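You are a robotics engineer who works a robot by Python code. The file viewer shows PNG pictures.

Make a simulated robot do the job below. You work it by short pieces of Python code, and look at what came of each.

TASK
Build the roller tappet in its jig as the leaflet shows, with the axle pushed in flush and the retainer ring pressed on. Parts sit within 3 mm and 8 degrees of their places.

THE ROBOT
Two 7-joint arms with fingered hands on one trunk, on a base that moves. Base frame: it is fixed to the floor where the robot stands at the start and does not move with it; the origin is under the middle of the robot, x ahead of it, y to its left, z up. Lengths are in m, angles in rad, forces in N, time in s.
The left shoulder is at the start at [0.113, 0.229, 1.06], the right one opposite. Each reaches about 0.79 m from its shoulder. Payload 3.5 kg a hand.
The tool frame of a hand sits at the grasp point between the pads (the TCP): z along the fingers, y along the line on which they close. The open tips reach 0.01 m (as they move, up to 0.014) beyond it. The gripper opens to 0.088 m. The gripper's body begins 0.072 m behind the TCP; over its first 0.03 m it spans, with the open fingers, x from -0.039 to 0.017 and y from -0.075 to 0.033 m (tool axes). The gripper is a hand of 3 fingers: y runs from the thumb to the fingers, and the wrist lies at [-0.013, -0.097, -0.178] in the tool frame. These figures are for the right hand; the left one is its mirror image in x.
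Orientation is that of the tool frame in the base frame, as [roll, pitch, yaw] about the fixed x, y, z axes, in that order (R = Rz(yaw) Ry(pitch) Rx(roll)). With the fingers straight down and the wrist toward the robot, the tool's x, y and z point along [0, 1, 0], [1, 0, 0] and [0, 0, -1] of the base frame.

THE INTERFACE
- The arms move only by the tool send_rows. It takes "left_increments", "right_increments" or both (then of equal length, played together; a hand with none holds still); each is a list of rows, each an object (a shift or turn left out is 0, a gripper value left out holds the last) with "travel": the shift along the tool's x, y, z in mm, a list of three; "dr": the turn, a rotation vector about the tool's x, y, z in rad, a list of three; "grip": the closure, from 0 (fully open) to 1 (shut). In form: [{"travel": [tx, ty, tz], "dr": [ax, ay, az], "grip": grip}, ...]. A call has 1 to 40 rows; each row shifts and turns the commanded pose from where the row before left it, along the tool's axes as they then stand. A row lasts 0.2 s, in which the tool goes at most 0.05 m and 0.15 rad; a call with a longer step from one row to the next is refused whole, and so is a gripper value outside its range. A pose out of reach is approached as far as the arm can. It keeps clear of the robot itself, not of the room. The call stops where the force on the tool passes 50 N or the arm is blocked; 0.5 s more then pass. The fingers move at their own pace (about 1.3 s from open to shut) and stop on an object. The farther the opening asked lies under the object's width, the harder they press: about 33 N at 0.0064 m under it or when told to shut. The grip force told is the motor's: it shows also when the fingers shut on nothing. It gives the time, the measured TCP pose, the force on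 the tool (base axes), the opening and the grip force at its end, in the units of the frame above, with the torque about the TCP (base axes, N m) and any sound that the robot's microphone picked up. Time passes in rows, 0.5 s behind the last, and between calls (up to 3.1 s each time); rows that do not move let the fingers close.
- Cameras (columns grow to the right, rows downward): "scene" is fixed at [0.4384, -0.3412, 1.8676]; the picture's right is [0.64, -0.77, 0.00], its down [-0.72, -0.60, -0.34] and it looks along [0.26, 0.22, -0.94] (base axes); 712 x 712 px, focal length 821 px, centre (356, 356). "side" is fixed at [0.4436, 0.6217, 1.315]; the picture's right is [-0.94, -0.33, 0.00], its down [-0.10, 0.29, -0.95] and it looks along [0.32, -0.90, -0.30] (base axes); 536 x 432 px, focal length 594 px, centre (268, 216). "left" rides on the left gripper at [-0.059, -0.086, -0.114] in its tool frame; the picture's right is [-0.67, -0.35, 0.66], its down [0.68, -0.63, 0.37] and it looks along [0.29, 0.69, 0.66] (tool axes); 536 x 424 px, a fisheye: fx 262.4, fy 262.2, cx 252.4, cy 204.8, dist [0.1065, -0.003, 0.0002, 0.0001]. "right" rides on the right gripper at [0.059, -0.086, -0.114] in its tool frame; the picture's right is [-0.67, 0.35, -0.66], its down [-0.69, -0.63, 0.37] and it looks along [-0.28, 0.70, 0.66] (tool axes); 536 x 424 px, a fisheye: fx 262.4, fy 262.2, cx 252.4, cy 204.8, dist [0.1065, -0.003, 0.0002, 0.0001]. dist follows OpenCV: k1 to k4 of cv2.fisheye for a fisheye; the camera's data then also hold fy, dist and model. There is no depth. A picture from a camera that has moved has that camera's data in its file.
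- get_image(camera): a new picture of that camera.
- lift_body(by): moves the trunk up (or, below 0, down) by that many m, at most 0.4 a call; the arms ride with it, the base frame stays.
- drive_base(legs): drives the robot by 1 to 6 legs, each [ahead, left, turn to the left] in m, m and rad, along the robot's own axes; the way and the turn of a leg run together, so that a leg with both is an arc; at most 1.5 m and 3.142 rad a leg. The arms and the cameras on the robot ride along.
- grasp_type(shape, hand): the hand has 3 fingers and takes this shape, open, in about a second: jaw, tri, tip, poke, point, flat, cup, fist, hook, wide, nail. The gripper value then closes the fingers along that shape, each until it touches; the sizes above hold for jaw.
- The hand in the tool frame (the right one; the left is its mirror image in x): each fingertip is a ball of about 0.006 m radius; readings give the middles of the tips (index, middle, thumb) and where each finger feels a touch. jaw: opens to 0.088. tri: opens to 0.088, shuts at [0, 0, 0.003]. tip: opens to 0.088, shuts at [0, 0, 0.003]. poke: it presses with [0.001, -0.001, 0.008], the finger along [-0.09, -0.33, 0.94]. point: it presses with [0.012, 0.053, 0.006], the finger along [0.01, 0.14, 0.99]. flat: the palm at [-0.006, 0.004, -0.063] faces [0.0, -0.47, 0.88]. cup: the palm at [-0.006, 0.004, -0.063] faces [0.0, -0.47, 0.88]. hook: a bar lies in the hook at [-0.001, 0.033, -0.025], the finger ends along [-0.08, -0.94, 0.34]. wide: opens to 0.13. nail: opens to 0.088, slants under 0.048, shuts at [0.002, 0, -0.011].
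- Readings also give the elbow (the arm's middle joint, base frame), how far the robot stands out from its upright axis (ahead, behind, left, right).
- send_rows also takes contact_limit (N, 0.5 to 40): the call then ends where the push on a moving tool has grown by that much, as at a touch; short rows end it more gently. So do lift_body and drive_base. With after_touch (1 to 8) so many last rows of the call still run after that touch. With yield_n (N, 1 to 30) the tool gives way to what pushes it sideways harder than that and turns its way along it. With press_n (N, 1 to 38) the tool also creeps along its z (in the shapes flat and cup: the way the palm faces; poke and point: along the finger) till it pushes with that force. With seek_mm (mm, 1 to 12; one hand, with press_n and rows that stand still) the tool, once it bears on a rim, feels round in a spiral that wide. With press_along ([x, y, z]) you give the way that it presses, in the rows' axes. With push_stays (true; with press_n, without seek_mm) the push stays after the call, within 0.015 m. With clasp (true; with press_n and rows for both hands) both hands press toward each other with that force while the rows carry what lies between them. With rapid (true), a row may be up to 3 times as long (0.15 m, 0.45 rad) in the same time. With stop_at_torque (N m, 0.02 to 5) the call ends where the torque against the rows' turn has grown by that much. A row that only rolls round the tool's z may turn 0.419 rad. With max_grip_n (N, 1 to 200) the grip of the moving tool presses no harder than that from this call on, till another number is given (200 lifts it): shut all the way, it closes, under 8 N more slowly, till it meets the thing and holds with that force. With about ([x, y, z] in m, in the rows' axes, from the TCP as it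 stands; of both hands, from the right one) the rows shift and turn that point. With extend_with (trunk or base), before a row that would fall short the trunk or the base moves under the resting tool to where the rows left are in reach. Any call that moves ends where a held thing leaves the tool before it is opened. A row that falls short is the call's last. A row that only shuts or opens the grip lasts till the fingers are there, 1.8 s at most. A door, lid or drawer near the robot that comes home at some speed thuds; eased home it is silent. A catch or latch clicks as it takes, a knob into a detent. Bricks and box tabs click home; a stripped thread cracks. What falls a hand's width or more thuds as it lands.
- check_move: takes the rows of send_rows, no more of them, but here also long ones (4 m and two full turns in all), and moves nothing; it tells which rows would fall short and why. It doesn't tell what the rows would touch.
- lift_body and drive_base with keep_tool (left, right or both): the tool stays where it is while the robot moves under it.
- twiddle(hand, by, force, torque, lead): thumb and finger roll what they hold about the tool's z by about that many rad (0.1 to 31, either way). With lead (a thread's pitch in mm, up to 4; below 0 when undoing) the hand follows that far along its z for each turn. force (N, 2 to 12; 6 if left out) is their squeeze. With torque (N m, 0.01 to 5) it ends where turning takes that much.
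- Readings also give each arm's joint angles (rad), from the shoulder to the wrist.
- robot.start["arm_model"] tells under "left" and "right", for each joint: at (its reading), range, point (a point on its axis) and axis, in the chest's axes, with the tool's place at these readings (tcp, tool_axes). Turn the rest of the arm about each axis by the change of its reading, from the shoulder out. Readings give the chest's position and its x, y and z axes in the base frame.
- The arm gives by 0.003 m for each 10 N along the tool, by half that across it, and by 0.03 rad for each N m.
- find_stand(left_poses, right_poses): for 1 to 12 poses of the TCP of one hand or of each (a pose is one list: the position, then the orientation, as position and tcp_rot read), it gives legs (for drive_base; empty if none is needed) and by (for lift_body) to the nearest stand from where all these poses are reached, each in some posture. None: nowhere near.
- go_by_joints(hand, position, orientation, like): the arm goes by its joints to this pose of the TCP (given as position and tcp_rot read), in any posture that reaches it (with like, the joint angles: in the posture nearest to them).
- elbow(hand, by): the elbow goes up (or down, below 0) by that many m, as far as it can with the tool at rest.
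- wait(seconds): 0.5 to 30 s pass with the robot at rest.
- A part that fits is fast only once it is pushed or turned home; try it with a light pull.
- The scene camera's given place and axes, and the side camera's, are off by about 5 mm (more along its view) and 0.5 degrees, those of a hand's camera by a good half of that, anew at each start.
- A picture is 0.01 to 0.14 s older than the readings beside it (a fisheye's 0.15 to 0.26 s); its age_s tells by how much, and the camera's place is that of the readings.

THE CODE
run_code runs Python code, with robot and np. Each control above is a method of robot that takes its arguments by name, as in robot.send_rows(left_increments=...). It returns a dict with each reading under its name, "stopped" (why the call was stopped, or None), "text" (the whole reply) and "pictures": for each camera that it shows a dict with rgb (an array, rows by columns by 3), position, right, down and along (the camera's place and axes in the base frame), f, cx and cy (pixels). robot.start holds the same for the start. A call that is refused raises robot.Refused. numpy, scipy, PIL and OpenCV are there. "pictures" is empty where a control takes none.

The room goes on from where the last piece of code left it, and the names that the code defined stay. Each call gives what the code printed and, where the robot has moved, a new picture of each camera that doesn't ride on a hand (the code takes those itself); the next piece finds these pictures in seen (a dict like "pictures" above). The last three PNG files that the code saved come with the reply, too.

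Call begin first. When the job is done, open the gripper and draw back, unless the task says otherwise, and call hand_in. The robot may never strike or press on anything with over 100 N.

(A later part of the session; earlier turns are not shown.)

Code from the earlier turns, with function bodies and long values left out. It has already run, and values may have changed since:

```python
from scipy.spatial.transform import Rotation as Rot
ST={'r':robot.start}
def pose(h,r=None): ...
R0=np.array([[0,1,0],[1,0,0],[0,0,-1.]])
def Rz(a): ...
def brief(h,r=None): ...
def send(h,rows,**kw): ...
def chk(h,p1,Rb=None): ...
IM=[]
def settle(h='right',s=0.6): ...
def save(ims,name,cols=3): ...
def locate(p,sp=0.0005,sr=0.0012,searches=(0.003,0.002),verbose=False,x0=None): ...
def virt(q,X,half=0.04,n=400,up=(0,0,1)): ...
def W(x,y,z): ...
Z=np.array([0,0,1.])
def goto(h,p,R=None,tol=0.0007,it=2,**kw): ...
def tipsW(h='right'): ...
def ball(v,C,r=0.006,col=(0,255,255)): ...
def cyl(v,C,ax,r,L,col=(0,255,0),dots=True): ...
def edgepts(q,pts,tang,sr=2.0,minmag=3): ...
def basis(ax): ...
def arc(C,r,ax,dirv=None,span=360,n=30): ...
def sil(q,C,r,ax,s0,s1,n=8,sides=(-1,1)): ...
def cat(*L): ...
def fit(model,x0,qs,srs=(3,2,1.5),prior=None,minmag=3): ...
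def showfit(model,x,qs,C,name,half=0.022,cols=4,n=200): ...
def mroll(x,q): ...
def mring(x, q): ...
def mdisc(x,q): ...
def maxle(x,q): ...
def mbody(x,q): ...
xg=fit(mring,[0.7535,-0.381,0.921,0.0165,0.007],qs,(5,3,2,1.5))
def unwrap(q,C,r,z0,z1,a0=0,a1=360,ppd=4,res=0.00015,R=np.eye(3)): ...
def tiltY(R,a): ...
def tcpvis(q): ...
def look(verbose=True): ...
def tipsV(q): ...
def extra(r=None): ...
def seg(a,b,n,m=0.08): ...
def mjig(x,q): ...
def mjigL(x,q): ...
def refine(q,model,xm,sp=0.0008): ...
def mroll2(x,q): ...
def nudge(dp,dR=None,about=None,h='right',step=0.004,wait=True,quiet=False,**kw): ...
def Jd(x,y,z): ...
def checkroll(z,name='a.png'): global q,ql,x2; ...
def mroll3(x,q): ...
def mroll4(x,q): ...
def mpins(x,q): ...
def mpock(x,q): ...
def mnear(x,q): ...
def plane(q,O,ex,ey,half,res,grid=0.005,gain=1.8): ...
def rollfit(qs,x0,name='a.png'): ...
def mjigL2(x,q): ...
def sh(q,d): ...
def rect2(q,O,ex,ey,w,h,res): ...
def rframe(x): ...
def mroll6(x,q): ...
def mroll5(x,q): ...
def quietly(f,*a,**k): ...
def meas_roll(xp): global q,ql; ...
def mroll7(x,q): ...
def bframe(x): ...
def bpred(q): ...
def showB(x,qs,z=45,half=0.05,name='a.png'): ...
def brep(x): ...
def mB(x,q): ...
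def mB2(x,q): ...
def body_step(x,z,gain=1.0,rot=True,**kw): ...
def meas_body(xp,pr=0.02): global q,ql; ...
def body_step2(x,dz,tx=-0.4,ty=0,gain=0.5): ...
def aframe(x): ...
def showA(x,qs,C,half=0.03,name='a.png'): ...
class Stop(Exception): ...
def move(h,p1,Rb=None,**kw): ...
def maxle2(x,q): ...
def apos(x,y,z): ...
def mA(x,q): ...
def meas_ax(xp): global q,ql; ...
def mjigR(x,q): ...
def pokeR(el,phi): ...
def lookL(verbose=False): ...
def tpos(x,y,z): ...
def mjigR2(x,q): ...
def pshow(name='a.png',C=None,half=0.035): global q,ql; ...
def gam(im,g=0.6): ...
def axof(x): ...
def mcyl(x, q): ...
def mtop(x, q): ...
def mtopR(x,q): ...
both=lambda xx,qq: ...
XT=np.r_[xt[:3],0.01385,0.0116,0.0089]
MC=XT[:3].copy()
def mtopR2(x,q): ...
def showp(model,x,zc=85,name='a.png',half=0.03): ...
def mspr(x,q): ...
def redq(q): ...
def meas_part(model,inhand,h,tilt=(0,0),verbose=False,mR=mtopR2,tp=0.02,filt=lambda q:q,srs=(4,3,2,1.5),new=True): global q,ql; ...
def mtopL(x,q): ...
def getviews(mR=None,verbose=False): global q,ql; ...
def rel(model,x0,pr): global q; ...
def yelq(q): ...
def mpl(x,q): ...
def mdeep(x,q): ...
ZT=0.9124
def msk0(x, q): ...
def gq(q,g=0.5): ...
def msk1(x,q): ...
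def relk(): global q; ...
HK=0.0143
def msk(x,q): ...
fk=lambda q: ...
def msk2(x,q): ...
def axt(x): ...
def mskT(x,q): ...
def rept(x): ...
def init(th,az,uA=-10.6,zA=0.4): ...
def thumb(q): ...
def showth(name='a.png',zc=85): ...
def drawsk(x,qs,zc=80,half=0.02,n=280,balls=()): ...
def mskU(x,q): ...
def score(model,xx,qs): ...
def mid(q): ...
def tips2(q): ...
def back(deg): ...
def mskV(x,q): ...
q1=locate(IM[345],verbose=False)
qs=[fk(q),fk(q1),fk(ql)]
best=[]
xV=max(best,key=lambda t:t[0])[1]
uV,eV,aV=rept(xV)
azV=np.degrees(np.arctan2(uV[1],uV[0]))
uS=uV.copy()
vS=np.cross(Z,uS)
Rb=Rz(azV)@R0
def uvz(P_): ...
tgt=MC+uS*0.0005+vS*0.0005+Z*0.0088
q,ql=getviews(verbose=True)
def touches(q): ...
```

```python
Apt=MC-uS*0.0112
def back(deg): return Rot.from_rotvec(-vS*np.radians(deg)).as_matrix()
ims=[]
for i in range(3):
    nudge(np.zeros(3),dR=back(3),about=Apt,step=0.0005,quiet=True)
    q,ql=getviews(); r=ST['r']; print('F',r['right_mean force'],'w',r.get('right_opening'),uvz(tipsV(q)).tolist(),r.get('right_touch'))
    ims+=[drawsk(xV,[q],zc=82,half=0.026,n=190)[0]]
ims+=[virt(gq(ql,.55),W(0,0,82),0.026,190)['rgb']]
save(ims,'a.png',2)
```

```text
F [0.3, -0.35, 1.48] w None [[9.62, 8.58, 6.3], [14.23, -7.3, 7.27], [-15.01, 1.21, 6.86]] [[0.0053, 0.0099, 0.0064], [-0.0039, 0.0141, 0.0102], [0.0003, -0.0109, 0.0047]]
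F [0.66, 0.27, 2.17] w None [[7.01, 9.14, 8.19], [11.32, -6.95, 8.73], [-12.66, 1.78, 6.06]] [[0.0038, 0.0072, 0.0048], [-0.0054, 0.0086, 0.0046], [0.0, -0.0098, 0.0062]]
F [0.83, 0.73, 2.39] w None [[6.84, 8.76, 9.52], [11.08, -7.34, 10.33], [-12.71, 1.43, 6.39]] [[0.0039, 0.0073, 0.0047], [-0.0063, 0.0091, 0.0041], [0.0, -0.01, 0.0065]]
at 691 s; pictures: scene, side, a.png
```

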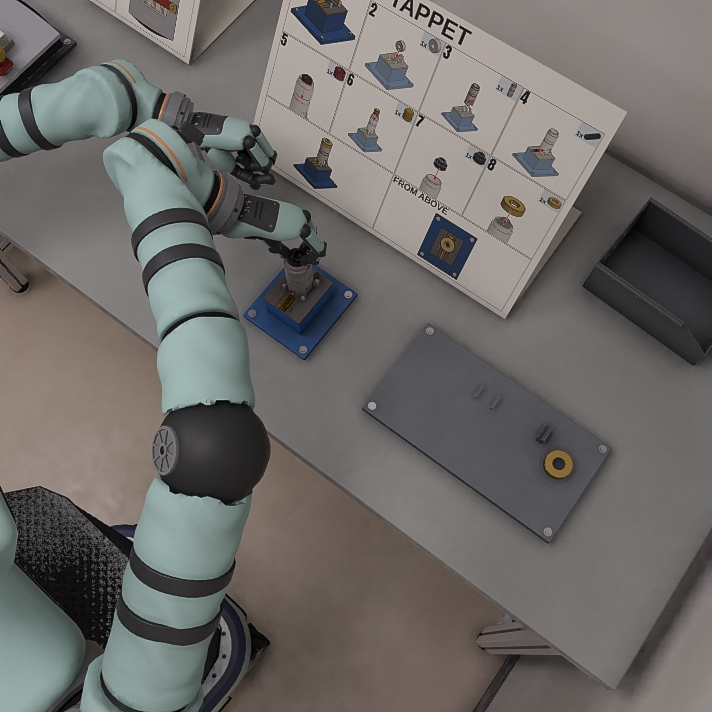

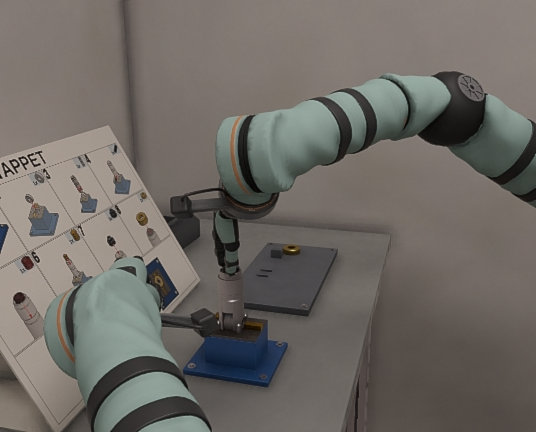

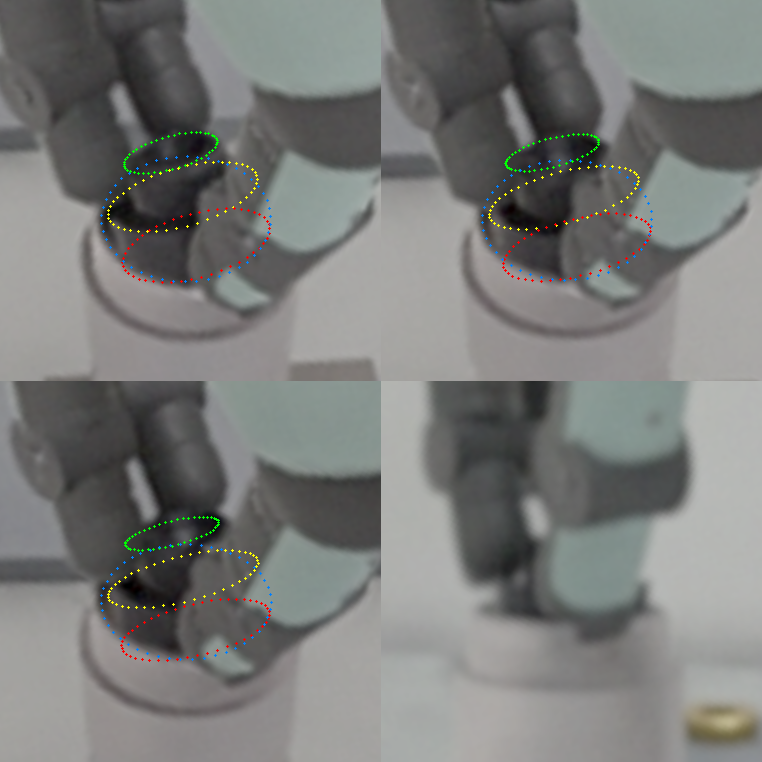

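```python
T=np.array(ST['r']['right_touch']); print(uvz(q['vp']+T@q['vR'].T))
ims=[virt(gq(qq,.5),W(0,0,82),0.02,280)['rgb'] for qq in (q,ql)]
xF=np.r_[MC+Z*0.0055,0,0]
ims+=drawsk(xF,[q,ql],zc=82,half=0.02)
save(ims,'a.png',2)
```

```text
[[  6.     4.65   7.78]
 [  7.69  -5.54   8.68]
 [-10.81   0.72   3.34]]
at 691 s; pictures: a.png
```

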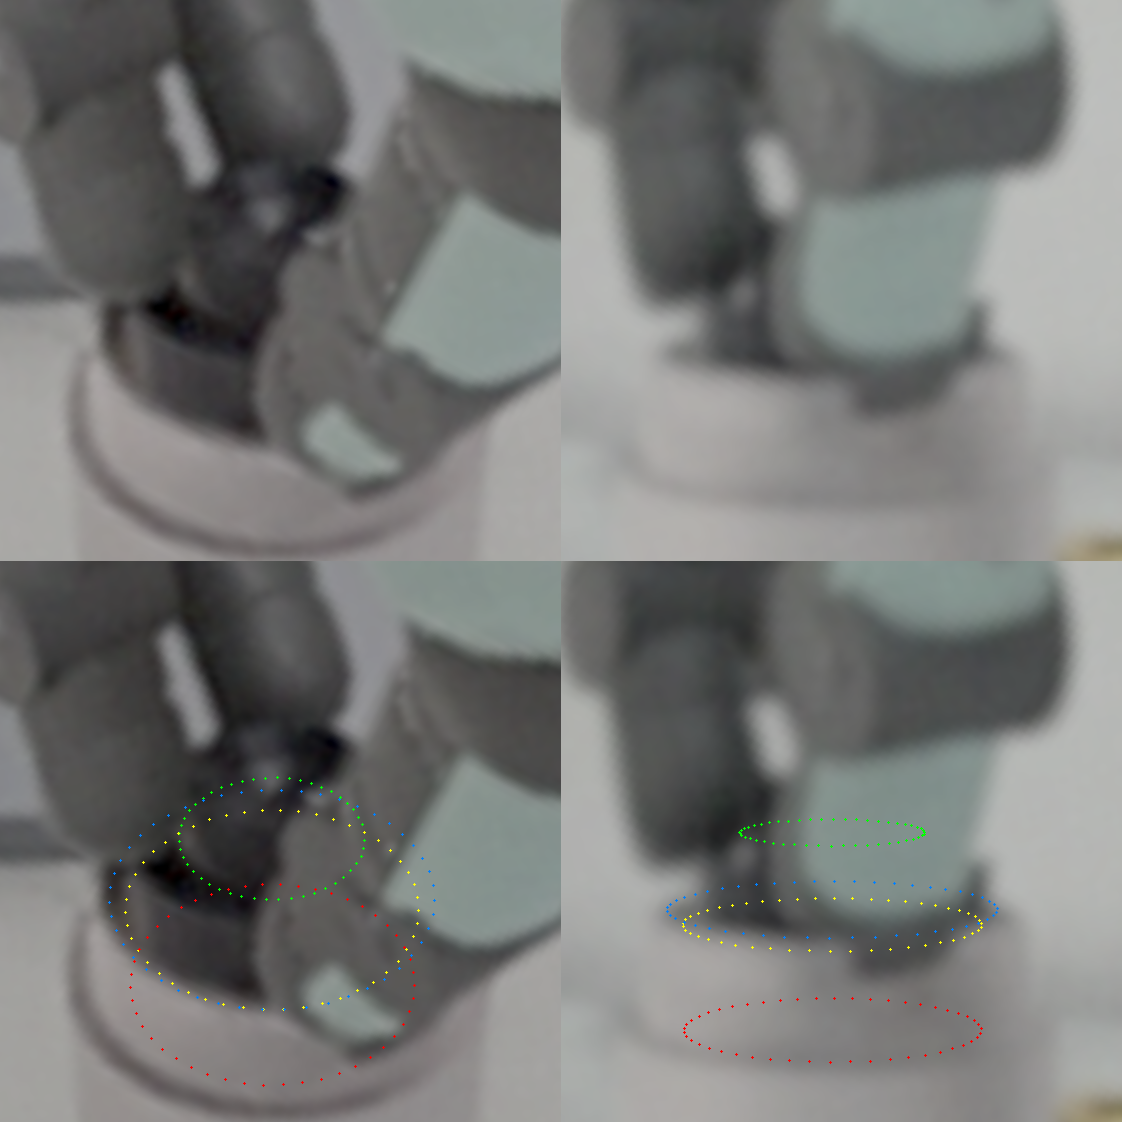

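```python
def mskW(x,q):
    C=x[:3];ax=axt(x);rf=0.0107;rn=0.0066;hf=0.0077;d=q['position']-C;B=C-ax*HK;dh=d.copy();dh[2]=0
    if q['cam']=='left':
        return cat(sil(q,B,rf,ax,0.005,0.007,4,(1,)),arc(B+ax*hf,rf-0.0003,ax,Rz(80)@dh,14,4))
    return cat(arc(C,rn-0.0003,ax,Rz(-25)@-dh,80,10),arc(B+ax*hf,rf-0.0002,ax,Rz(-38)@dh,55,14))
ims=[]
for th,zA in ((8,-3.0),(13,-2.0),(18,-1.0)):
    xx=init(th,azV,-11.0,zA); print(th,((xx[:3]-MC)*1000).round(1))
    ims+=drawsk(xx,[q,ql],zc=82,half=0.018,n=180)
save([ims[i] for i in (0,2,4,1,3,5)],'a.png',3)
```

```text
8 [ 0.8 -1.3  9.7]
13 [ 1.4 -2.2  9.5]
18 [ 1.9 -3.   9.3]
at 691 s; pictures: a.png
```

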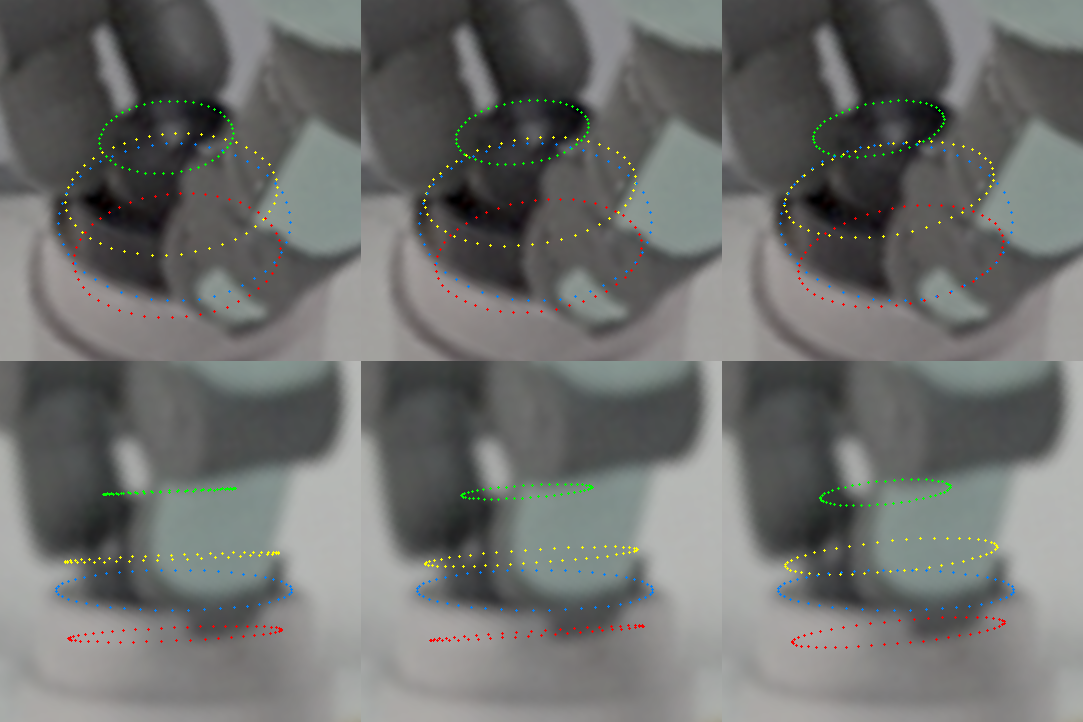

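```python
ims=[]
Ap2=MC-uS*0.0112+Z*0.001
for i in range(2):
    nudge(uS*0.0002,dR=back(3),about=Ap2,step=0.0005,quiet=True)
    q,ql=getviews(); r=ST['r']; T=r.get('right_touch'); print('F',r['right_mean force'],uvz(tipsV(q)).tolist(),[None if t is None else uvz(q['vp']+q['vR']@np.array(t)).tolist() for t in T] if T else None)
    ims+=drawsk(init(13,azV,-11,-2),[q,ql],zc=82,half=0.02,n=250)
save(ims,'a.png',2)
```

```text
F [-0.6, -0.24, 1.94] [[6.86, 8.31, 9.98], [10.53, -6.79, 11.52], [-13.91, 1.3, 7.68]] [[5.2, 5.11, 9.62], [6.87, -4.59, 10.46], [-11.15, -0.39, 3.75]]
Traceback (most recent call last):
  File "code149", line 4, in <module>
    nudge(uS*0.0002,dR=back(3),about=Ap2,step=0.0005,quiet=True)
    ~~~~~^^^^^^^^^^^^^^^^^^^^^^^^^^^^^^^^^^^^^^^^^^^^^^^^^^^^^^^
  File "code30", line 5, in nudge
    r=move(h,a+dR@(p-a)+np.array(dp),dR@R,step=step,rstep=0.06,quiet=True,**kw)
  File "code68", line 6, in move
    if r['stopped'] and 'left the tool' in r['stopped']: raise Stop(r['stopped'])
                                                         ^^^^^^^^^^^^^^^^^^^^^^^^
Stop: stopped in row 2 (right hand): the held thing left the tool; the commanded pose is now the measured one
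at 693 s; pictures: scene, side
```

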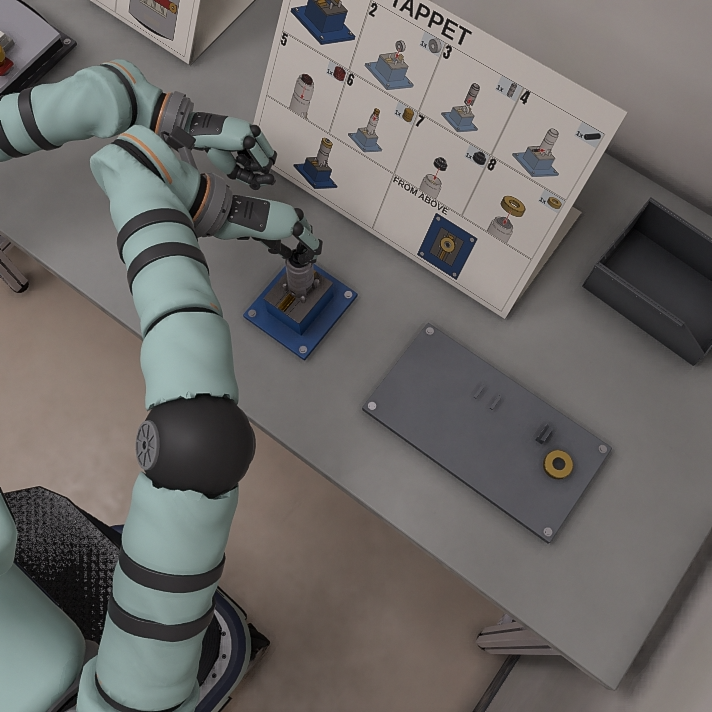

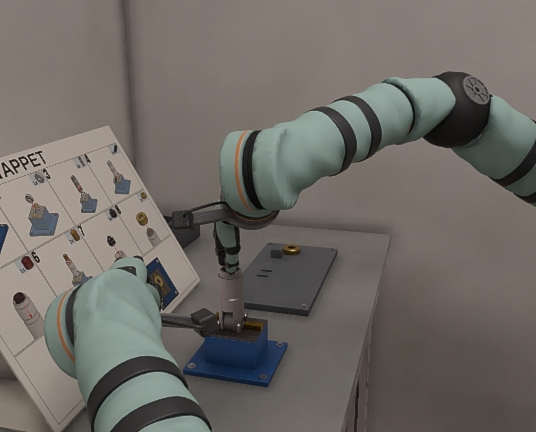

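```python
settle('right',0.5); extra()
send('right',[{'grip':0.66}])
nudge(Z*0.02,step=0.004)
q,ql=getviews(verbose=True)
ims=[virt(gq(qq,.55),W(0,0,79),0.02,280)['rgb'] for qq in (q,ql)]
ims+=drawsk(xF,[q,ql],zc=79,half=0.02)
save(ims,'a.png',2)
```

```text
right_mean force: [-0.6, 1.17, 1.57]
   right_fingertips: [[0.007, 0.007, 0.0025], [-0.0076, 0.0119, 0.0038], [-0.0002, -0.0103, 0.0016]]
   right_touch: [[0.0041, 0.0051, 0.0063], [-0.0033, 0.0092, 0.0091], [-0.003, -0.011, 0.0078]]
right t 699.0 pos [ 0.7151 -0.0072  1.0587] rot [2.887, 0.001, 0.561] F [-0.3, 0.5, 0.7] M [0.0, -0.02, 0.0] w 0.031 gf 0.1 stop None
   meanF [-0.44, 0.01, 0.13]
left shift mm [-0.09 -0.08  0.13] (np.float64(0.3675217926502228), np.float64(-0.4747401475906372), np.float32(0.90789276))
at 699 s; pictures: scene, side, a.png
```

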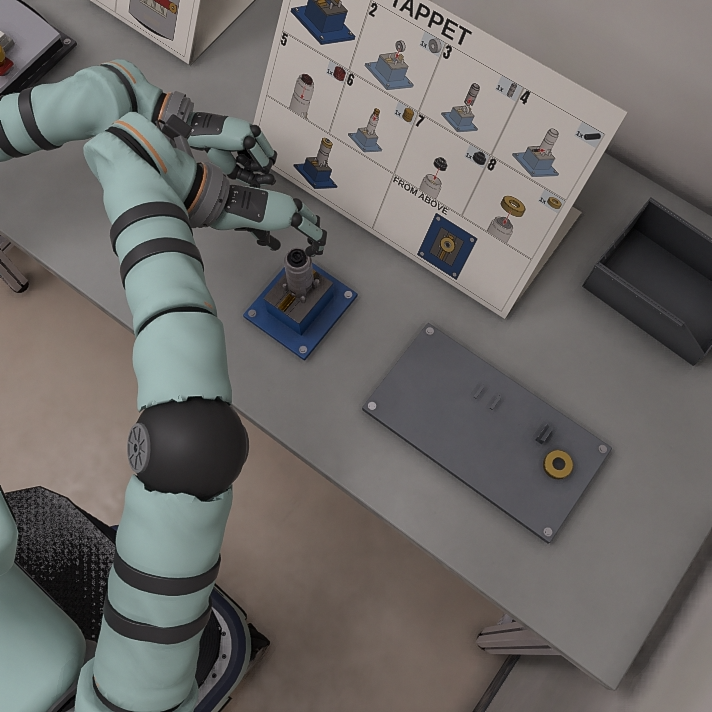

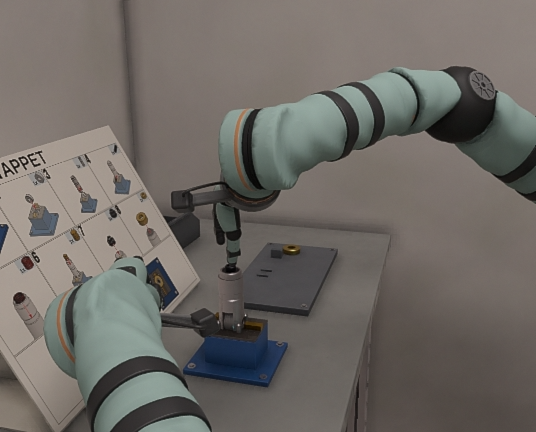

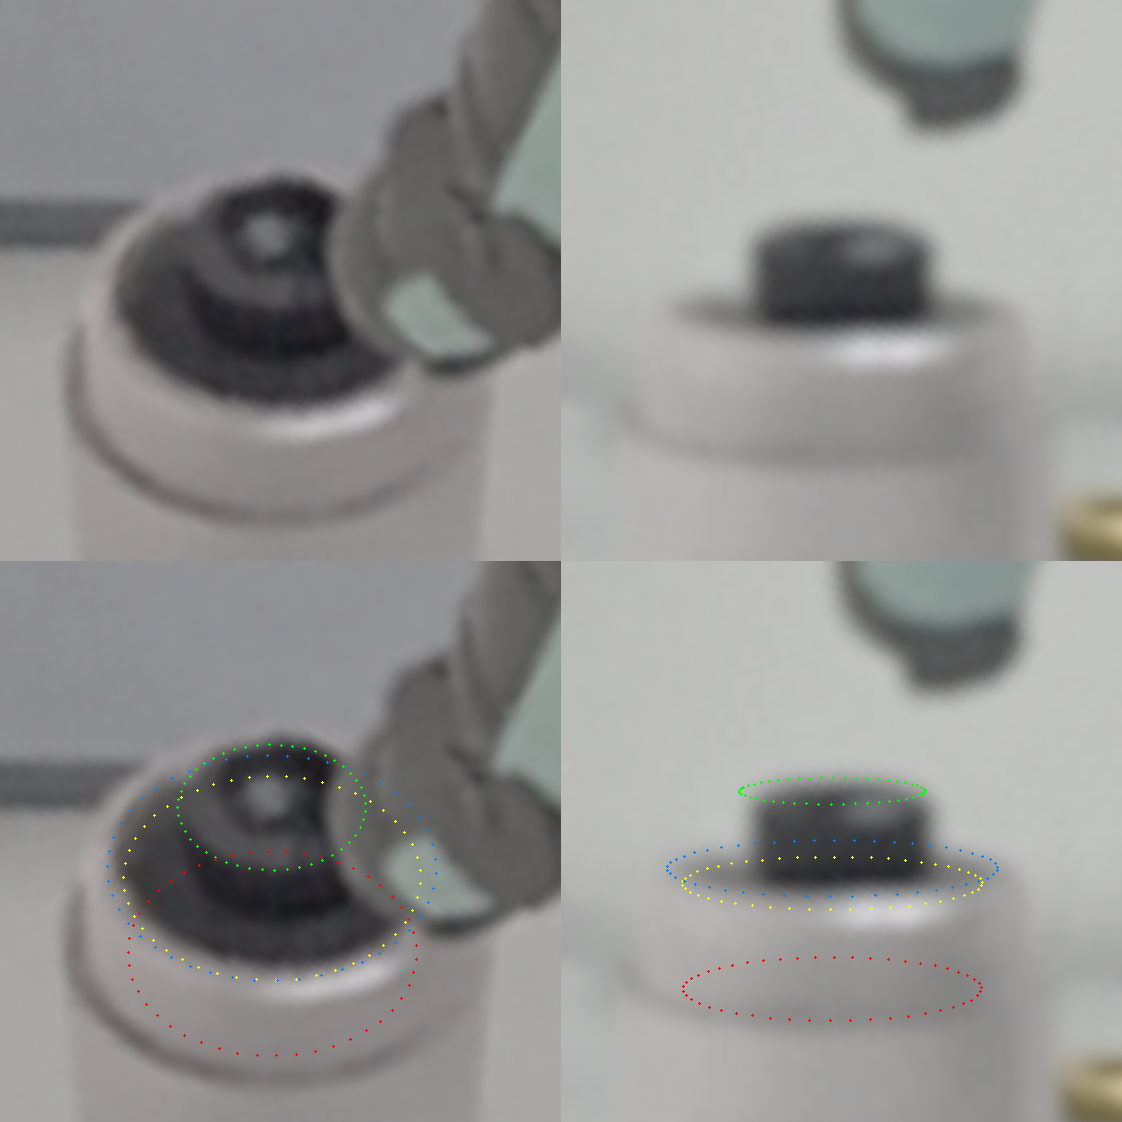

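```python
p,R=pose('right')
move('right',p+[0,-0.02,0.03],R,step=0.01,quiet=True)
move('right',np.array([0.725,-0.10,1.085]),R0,step=0.015,rstep=0.1,quiet=True)
move('right',np.array([xg[0],xg[1]+0.05,1.02]),R0,step=0.03,quiet=True,grip=0.48)
goto('right',np.array([xg[0],xg[1],0.950]),R0,step=0.015); extra()
q=look(True)
def mrg0(x,q): # cx,cy,ro,H,ri
    B=np.r_[x[:2],ZT];ro,H,ri=x[2:5];d=q['position']-B;d[2]=0
    return cat(arc(B,ro,Z,Rz(-20)@d,120,20),sil(q,B,ro,Z,0.001,H-0.001,5,(-1,)),arc(B+Z*H,ro,Z,Rz(15)@-d,140,20),arc(B+Z*H,ri,Z,d,140,14))
xr=fit(mrg0,[xg[0],xg[1],0.0163,0.0095,0.0075],[q],(3,2,1.5),prior=[.003,.003,.001,.002,.001])
save([virt(gq(q,0.7),np.r_[xr[:2],0.918],0.028,280)['rgb']]+showfit(mrg0,xr,[gq(q,0.7)],np.r_[xr[:2],0.918],None,half=0.028,n=280),'a.png',2)
```

```text
right t 708.3 pos [ 0.7503 -0.3828  0.9496] rot [3.141, -0.005, 1.57] F [0.2, -0.3, 0.8] M [0.02, 0.0, 0.0] w 0.0445 gf 0.0 stop None
   right_mean force: [-0.08, 0.07, 0.26]
   right_fingertips: [[0.0069, 0.0285, 0.0032], [-0.0079, 0.0294, 0.0031], [0.0007, -0.0301, 0.0024]]
loc right [] rms 0.00 [0. 0. 0. 0. 0. 0.]
vis tcp [ 0.7501 -0.383   0.9489] vis-meas mm [-0.2  -0.2  -0.68] rot deg [-0.07  0.06  0.06]
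fit n 63 med 0.11 [ 0.7496 -0.3818  0.0158  0.0111  0.0076]
at 708 s; pictures: scene, side, a.png
```

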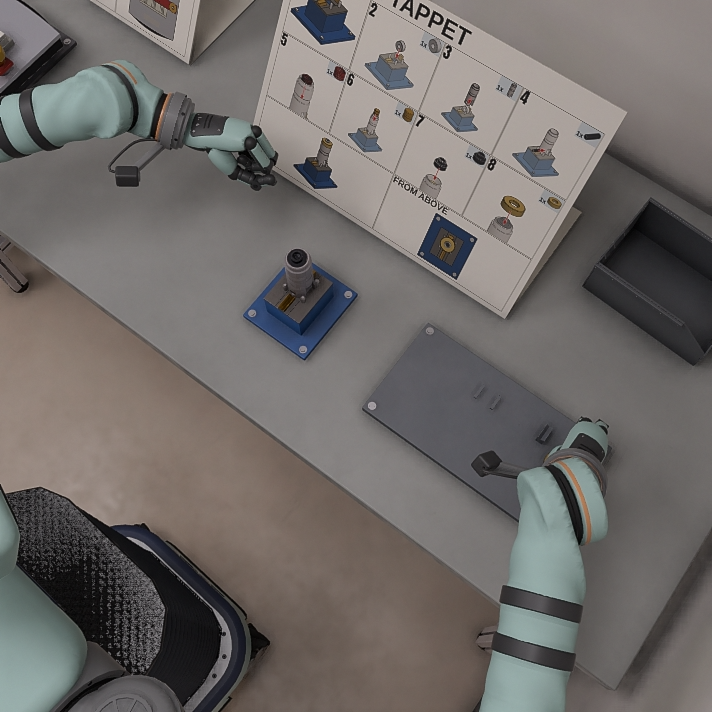

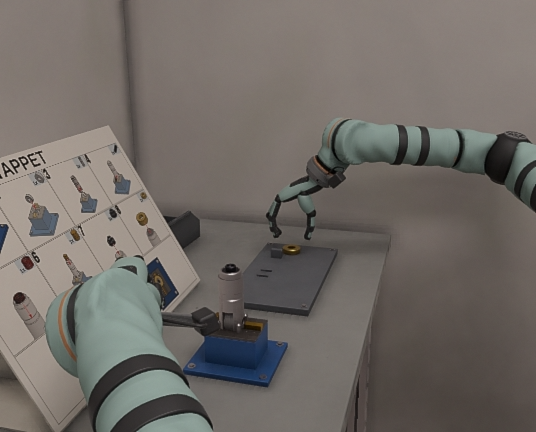

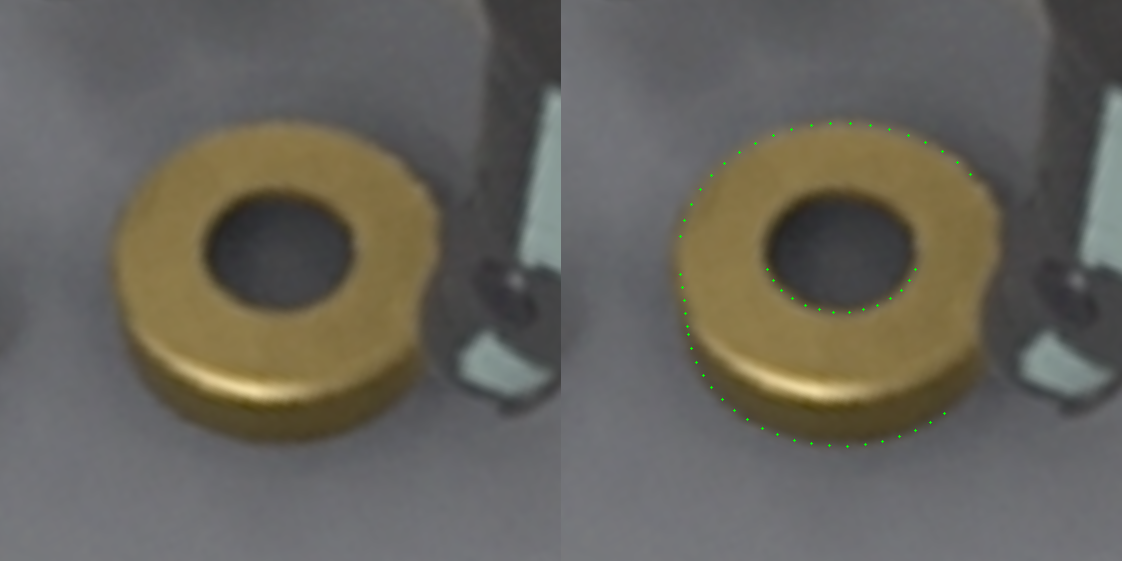

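```python
def mrg1(x,q):
    B=np.r_[x[:2],ZT];ro,H,ri=0.0161,0.0100,0.0075;d=q['position']-B;d[2]=0
    return cat(arc(B,ro,Z,Rz(-35)@d,90,16),sil(q,B,ro,Z,0.001,H-0.001,5,(-1,)),arc(B+Z*H,ro,Z,Rz(25)@-d,120,20),arc(B+Z*H,ri,Z,Rz(-30)@d,140,14))
def relg():
    global q
    q=look(False)
    x=quietly(fit,mrg1,xr[:2],[gq(q,0.7)],(3,2,1.5),prior=[.003,.003])
    d=(np.r_[x[:2],ZT]-q['vp'])*1000;print('base-vp',d.round(2),'vp',q['vp']);return x,d
want=np.array([-0.2,-0.4,-10.3])
x,d=relg()
nudge((d-want)/1000+[0,0,0.012],dR=R0@pose('right')[1].T,step=0.004,contact_limit=3)
x,d=relg()
nudge((d-want)/1000*[0.7,0.7,1],step=0.002,contact_limit=2.5)
x,d=relg()
im1=showfit(mrg1,x,[gq(q,0.7)],np.r_[x[:2],0.92],None,half=0.04,n=250)
if np.abs(d-want).max()<1.5:
    r=send('right',[{'grip':1.0}],max_grip_n=8); settle('right',0.8); brief('right'); extra()
    x,d=relg()
    im1+=showfit(mrg1,x,[gq(q,0.7)],np.r_[x[:2],0.92],None,half=0.04,n=250)
save(im1,'a.png',len(im1))
```

```text
base-vp [  0.07   0.91 -36.52] vp [ 0.7501 -0.383   0.9489]
right t 710.1 pos [ 0.7509 -0.3805  0.934 ] rot [-3.138, 0.007, 1.57] F [-0.1, 0.3, -0.3] M [-0.01, -0.03, -0.01] w 0.0445 gf 0.0 stop None
   meanF [-0.18, -0.09, 0.06]
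base-vp [ -0.19  -0.72 -22.28] vp [ 0.7512 -0.3828  0.9347]
right t 712.2 pos [ 0.7521 -0.3812  0.9225] rot [-3.138, 0.007, 1.57] F [-0.4, -0.2, 1.1] M [-0.02, 0.02, 0.0] w 0.0445 gf 0.1 stop None
   meanF [0.11, 0.28, -0.07]
base-vp [ -0.68   0.   -10.58] vp [ 0.7514 -0.3821  0.923 ]
right t 714.3 pos [ 0.7521 -0.3811  0.9226] rot [-3.138, 0.007, 1.57] F [-0.2, -0.4, 0.3] M [0.04, 0.0, -0.04] w 0.0256 gf 8.2 stop None
   right_mean force: [0.1, 0.17, 0.05]
   right_fingertips: [[0.0075, 0.0181, 0.0044], [-0.0069, 0.019, 0.0031], [-0.0003, -0.0217, 0.0036]]
   right_touch: [[0.0068, 0.0139, 0.0046], [-0.0054, 0.0143, 0.0029], [-0.0015, -0.0177, 0.0027]]
base-vp [ -1.65  -0.79 -10.69] vp [ 0.7514 -0.3821  0.9231]
at 714 s; pictures: scene, side, a.png
```

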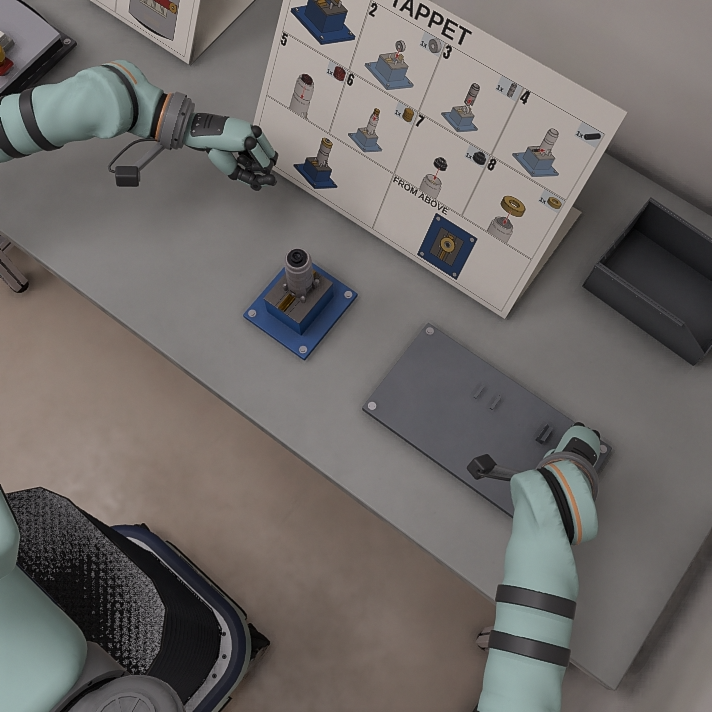

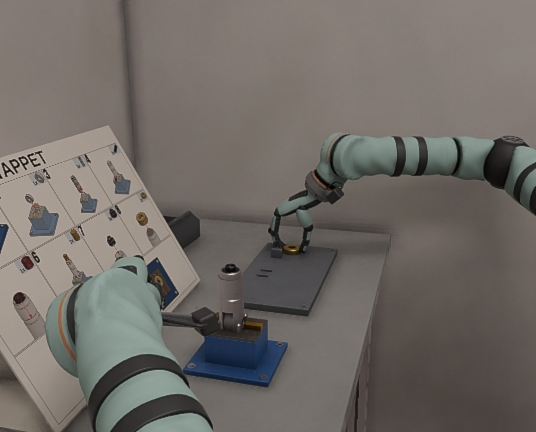

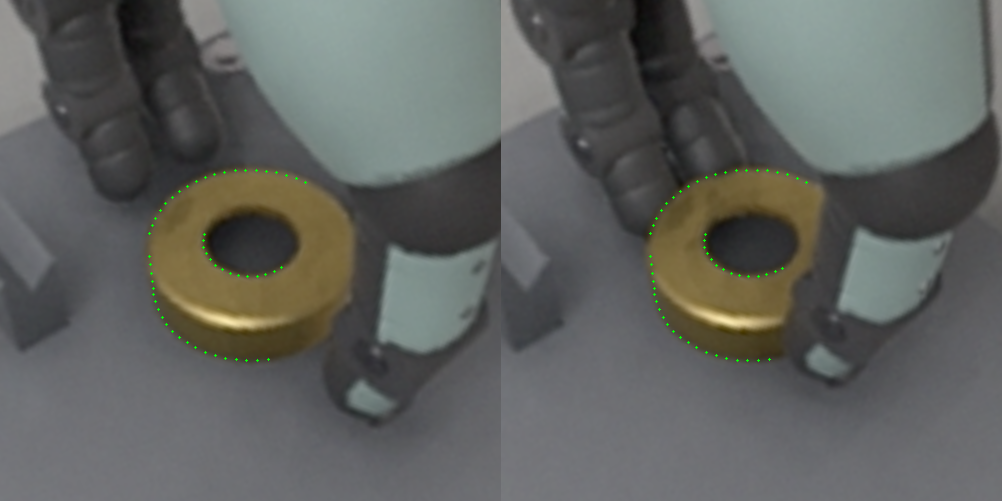

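```python
nudge([0,0,0.005],step=0.002); settle('right',1.0); extra()
p,R=pose('right')
move('right',np.array([p[0],p[1],0.97]),R0,step=0.006,quiet=True)
move('right',np.array([p[0]-0.02,p[1]+0.04,1.068]),R0,step=0.012,quiet=True)
move('right',np.array([MC[0]+0.0015,MC[1]+0.0008,1.068]),R0,step=0.014,quiet=True)
goto('right',np.array([MC[0]+0.0015,MC[1]+0.0008,1.054]),R0,step=0.004); extra()
q,ql=getviews(verbose=True)
save([virt(gq(qq,0.7),W(0,0,88),0.033,280)['rgb'] for qq in (q,ql)],'a.png',2)
```

```text
right t 715.7 pos [ 0.7511 -0.3817  0.9267] rot [-3.138, 0.007, 1.57] F [-0.9, -0.6, -0.2] M [0.0, 0.03, -0.02] w 0.0251 gf 7.9 stop None
   meanF [0.0, 0.04, -0.47]
   right_mean force: [-0.06, 0.1, -0.19]
   right_fingertips: [[0.007, 0.0177, 0.0041], [-0.007, 0.0182, 0.0031], [-0.0003, -0.0217, 0.0036]]
   right_touch: [[0.0054, 0.0136, 0.0043], [-0.0061, 0.0145, 0.0025], [-0.0007, -0.0181, 0.0034]]
right t 731.0 pos [ 0.7167 -0.0077  1.0511] rot [-3.139, -0.004, 1.576] F [-1.1, 0.5, -0.1] M [0.03, -0.03, 0.0] w 0.0255 gf 5.5 stop None
   right_mean force: [-0.28, -0.14, -0.09]
   right_fingertips: [[0.0073, 0.0178, 0.0027], [-0.0082, 0.018, 0.003], [-0.0006, -0.0208, 0.0038]]
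   right_touch: [[0.0055, 0.0142, 0.0035], [-0.0072, 0.0146, 0.0032], [-0.0009, -0.0184, 0.0034]]
left shift mm [-0.03 -0.03  0.05] (np.float64(0.117409348487854), np.float64(-0.18204908072948456), np.float32(0.9307267))
at 731 s; pictures: scene, side, a.png
```

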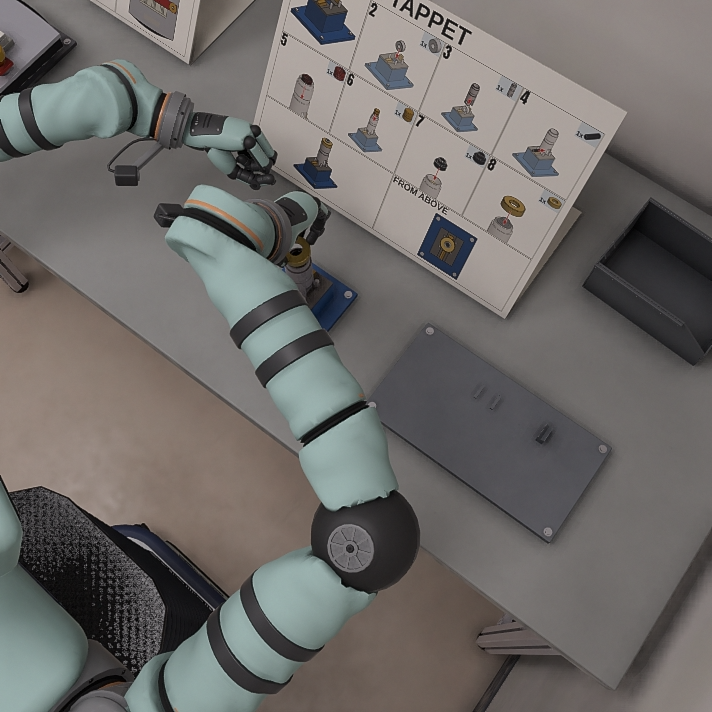

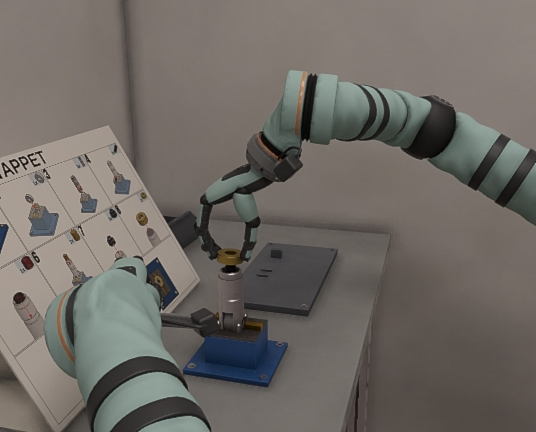

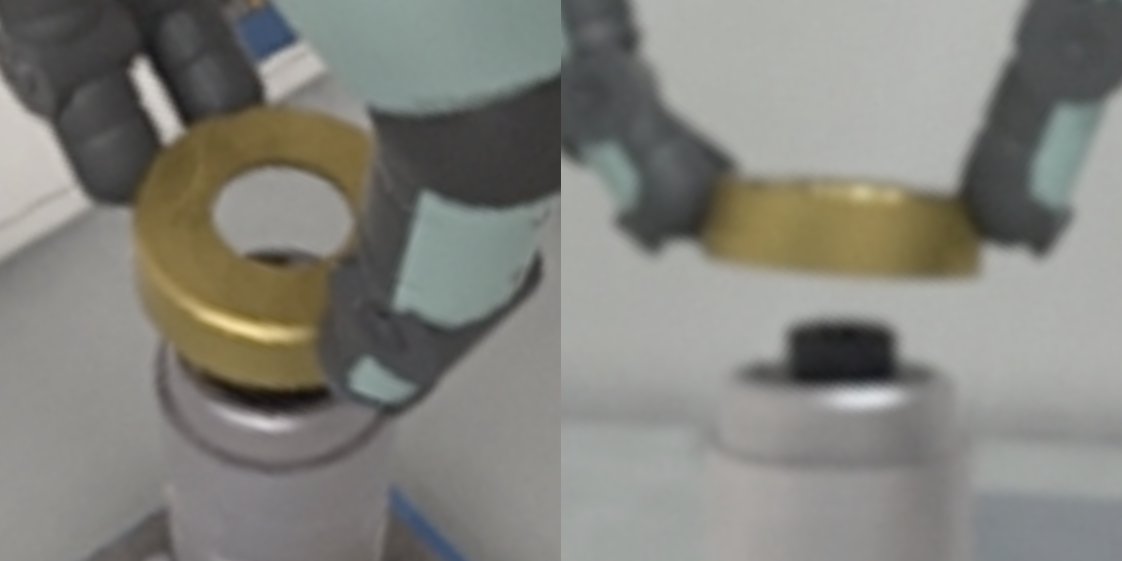

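```python
HG=0.0095
def mrg(x,q):
    C=x[:3];ax=axof(x);ro=0.0162;H=x[5] if len(x)>5 else HG;d=q['position']-C;d[2]=0;B=C-ax*H
    if q['cam']=='left':
        return cat(sil(q,B,ro,ax,0.0005,0.003,5,(1,)),sil(q,B,ro,ax,0.0005,0.002,3,(-1,)),arc(B,ro,ax,d,130,20),arc(C,ro-0.0008,ax,-d,100,12))
    return cat(arc(B,ro,ax,Rz(-38)@d,85,16),sil(q,B,ro,ax,0.001,H-0.001,5,(-1,)),arc(C-ax*0.0004,ro,ax,Rz(25)@-d,120,20),arc(C,0.0075,ax,Rz(-40)@d,60,6),arc(C-ax*0.0015,0.0075,ax,Rz(20)@-d,120,12))
x6=fit(mrg,np.r_[q['vp']+[-0.0016,-0.0008,-0.0025],-0.06,0,0.0095],[fk(q),fk(ql)],(4,3,2,1.5),prior=[.003,.003,.003,.05,.05,.001])
print('bottom-mouth',(x6[:3]-axof(x6)*x6[5]-MC)*1000,np.degrees(x6[3:5]),'in hand',(x6[:3]-q['vp'])*1000)
showfit(lambda xx,qq: cat(mtopR2(XT,qq),mrg(x6,qq)),x6,[gq(q,.7),gq(ql,.7)],W(0,0,88),'a.png',half=0.03,cols=2,n=280)
```

```text
fit n 91 med 0.13 [ 0.7145 -0.0105  1.0512 -0.0684 -0.0209  0.0108]
bottom-mouth [-0.6421  0.3447 13.2321] [-3.9166 -1.1961] in hand [-2.2284 -1.9591 -1.2736]
at 731 s; pictures: a.png
```

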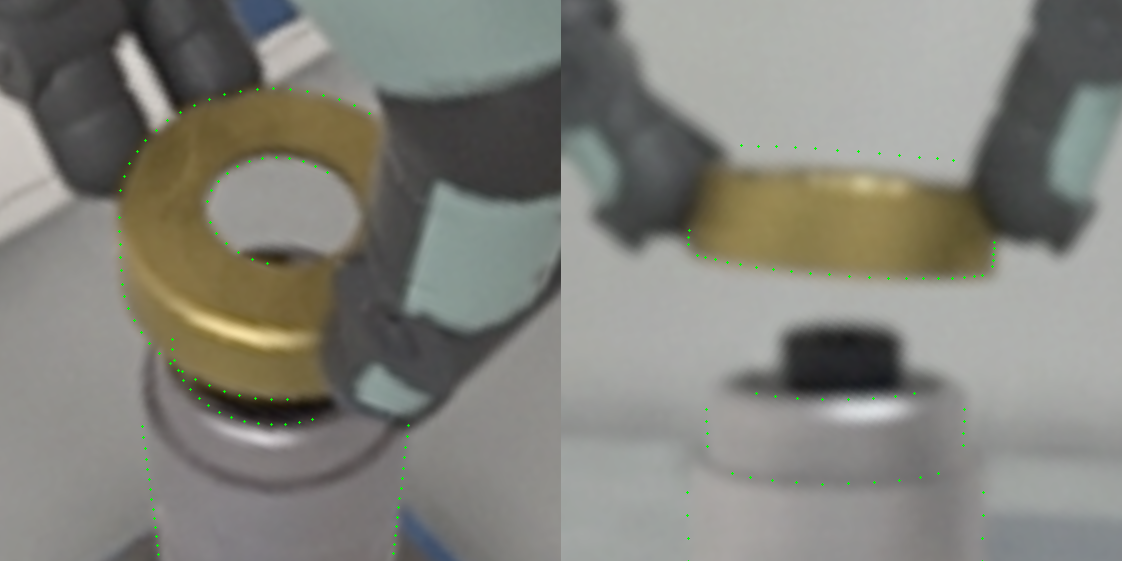

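```python
res=[]
for H in (0.0090,0.0095,0.0100):
  for ty in (-0.05,0.0):
    xx=quietly(fit,mrg,np.r_[x6[:3]+[0.0003,-0.0003,-0.0016],-0.068,ty,H],[fk(q),fk(ql)],(2.5,1.5),prior=[.003,.003,.003,.05,.05,1e-5])
    res.append((score(mrg,xx,[fk(q),fk(ql)]),xx));print(H,ty,round(res[-1][0],1),((xx[:3]-axof(xx)*xx[5]-MC)*1000).round(2),np.degrees(xx[3:5]).round(1))
x6=max(res,key=lambda t:t[0])[1]
showfit(lambda xx,qq: cat(mtopR2(XT,qq),mrg(x6,qq)),x6,[gq(q,.7),gq(ql,.7)],W(0,0,88),'a.png',half=0.03,cols=2,n=280)
```

```text
0.009 -0.05 47.4 [-0.51  0.35 13.21] [-4.1 -1.4]
0.009 0.0 47.3 [-0.5   0.33 13.22] [-4.2 -1.4]
0.0095 -0.05 48.4 [ 0.48 -0.14 13.08] [-4.4 -1.9]
0.0095 0.0 48.4 [ 0.49 -0.14 13.08] [-4.4 -1.9]
0.01 -0.05 50.6 [-0.32  0.16 13.37] [-4.4 -0.7]
0.01 0.0 50.6 [-0.36  0.16 13.41] [-4.5 -0.5]
at 731 s; pictures: a.png
```

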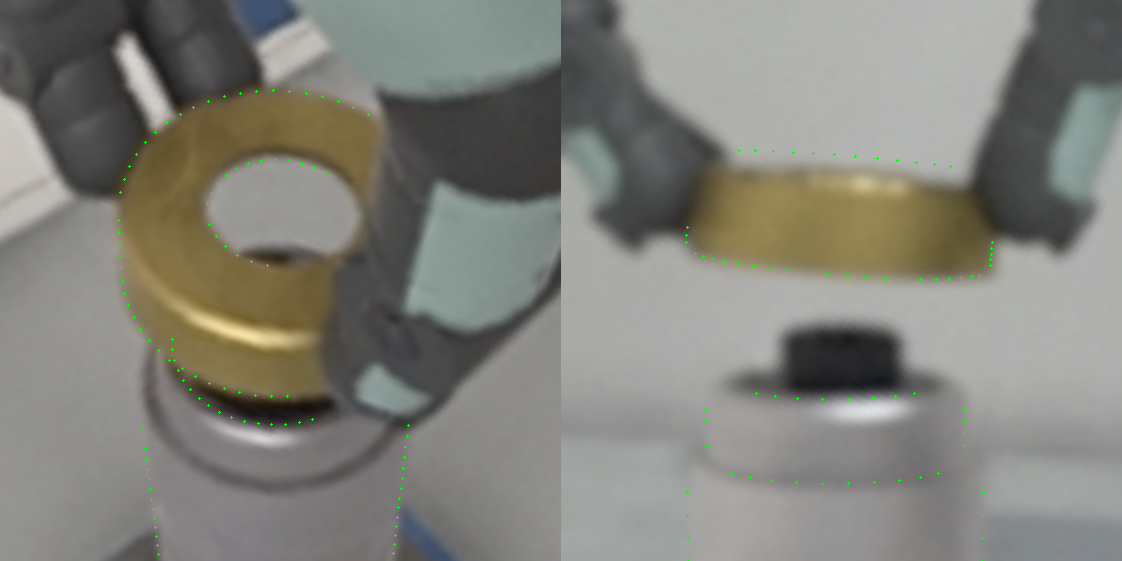

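```python
HG=0.0100
def mrg(x,q):
    C=x[:3];ax=axof(x);ro=0.0162;H=HG;d=q['position']-C;d[2]=0;B=C-ax*H
    if q['cam']=='left':
        return cat(sil(q,B,ro,ax,0.0005,0.003,6,(1,)),sil(q,B,ro,ax,0.0005,0.002,4,(-1,)),arc(B,ro,ax,d,130,24))
    return cat(arc(B,ro,ax,Rz(-38)@d,85,16),sil(q,B,ro,ax,0.001,H-0.001,5,(-1,)),arc(C-ax*0.0004,ro,ax,Rz(25)@-d,120,20),arc(C,0.0075,ax,Rz(-40)@d,60,6))
def level(x,g=1.0): return Rot.from_rotvec(np.cross(axof(x),Z)*g).as_matrix()
xg5=np.r_[x6[:3],np.radians(-4.4),np.radians(-1.0)]
Bc=xg5[:3]-axof(xg5)*HG
dR=level(xg5); dp=MC+[-0.0002,0,0.0030]-Bc
IHt=q['vR'].T@(xg5[:3]-q['vp'])
nudge(dp,dR=dR,about=Bc,step=0.002,contact_limit=2.5); extra()
def measg(tilt=(0,0),tp=0.03):
    global q,ql,IHt
    q,ql=getviews()
    x=quietly(fit,mrg,np.r_[q['vp']+q['vR']@IHt,tilt],[fk(q),fk(ql)],(3,2,1.5),prior=[.002,.002,.002,tp,tp])
    b=(x[:3]-axof(x)*HG-MC)*1000
    print('bottom-mouth',b.round(2),'tilt',np.degrees(x[3:5]).round(1),'in hand',(q['vR'].T@(x[:3]-q['vp'])*1000).round(2),'F',ST['r'].get('right_mean force'))
    return x,b
def showg(x,zc=82,name='a.png',n=280):
    return showfit(lambda xx,qq: cat(mtopR2(XT,qq),mrg(x,qq)),x,[gq(q,.7),gq(ql,.7)],W(0,0,zc),name,half=0.027,cols=2,n=n)
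x,b=measg(); showg(x);
```

```text
right t 733.2 pos [ 0.7174 -0.009   1.0406] rot [-3.065, 0.014, 1.576] F [0.3, 0.9, 0.5] M [0.01, -0.01, 0.01] w 0.0249 gf 5.7 stop None
   meanF [0.03, 0.09, -0.75]
   right_mean force: [0.03, 0.09, -0.75]
   right_fingertips: [[0.0079, 0.0166, 0.0034], [-0.0085, 0.0188, 0.0034], [-0.0006, -0.0208, 0.0038]]
   right_touch: [[0.0047, 0.0143, 0.0044], [-0.0072, 0.0147, 0.0037], [-0.0006, -0.018, 0.004]]
Traceback (most recent call last):
  File "code108", line 6, in getviews
    q=look(False); ql=dict(QL0); l=snap('left'); ql['rgb']=l['rgb']
  File "code26", line 9, in look
    q=locate(snap('right'),verbose=verbose);p,R=tcpvis(q);q['vp'],q['vR']=p,R
  File "code18", line 27, in locate
    m=match(q,X,Lex,Ley,TL[k],s_,0.8) if k[0]=='L' else match(q,X,EX,EY,disc,s_,0.78)
                                                        ~~~~~^^^^^^^^^^^^^^^^^^^^^^^^
  File "code9", line 31, in match
    im,uv=patch(p,X,ex,ey,n*res+search,res)
                          ~~~~~^~~~~~~
TypeError: can only concatenate list (not "float") to list
at 733 s; pictures: scene, side
```

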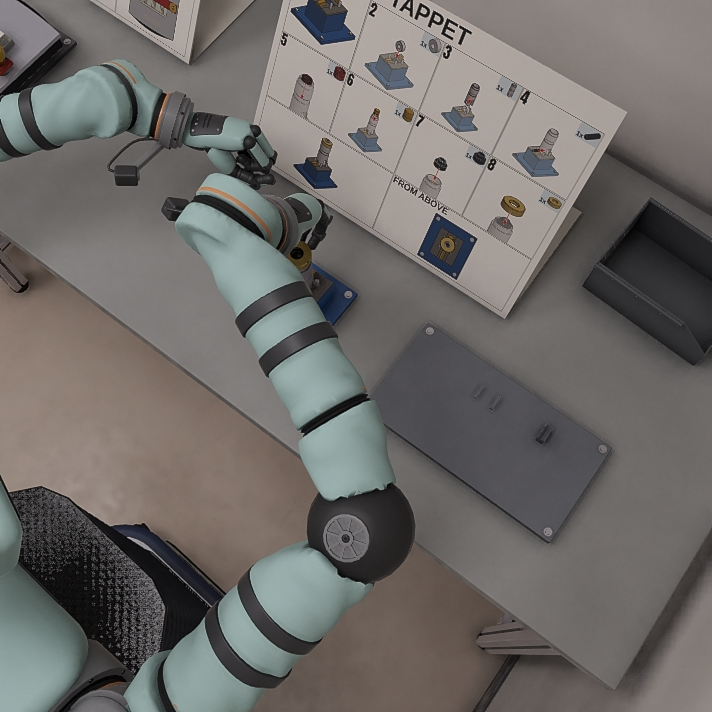

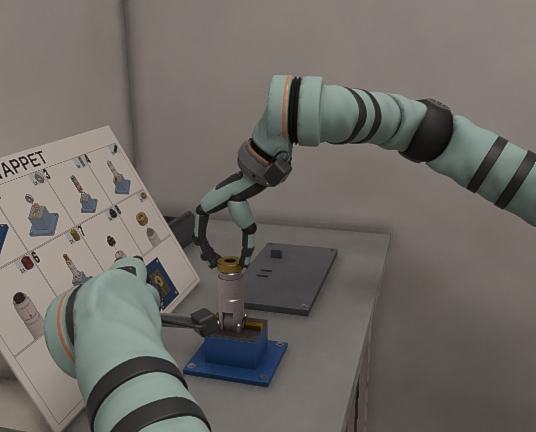

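```python
import linecache
res=0.0002
x,b=measg(); showg(x);
```

```text
bottom-mouth [-0.04 -0.68  2.65] tilt [-0.5  1.6] in hand [-1.83 -1.9   2.3 ] F [0.03, 0.09, -0.75]
at 733 s; pictures: a.png
```

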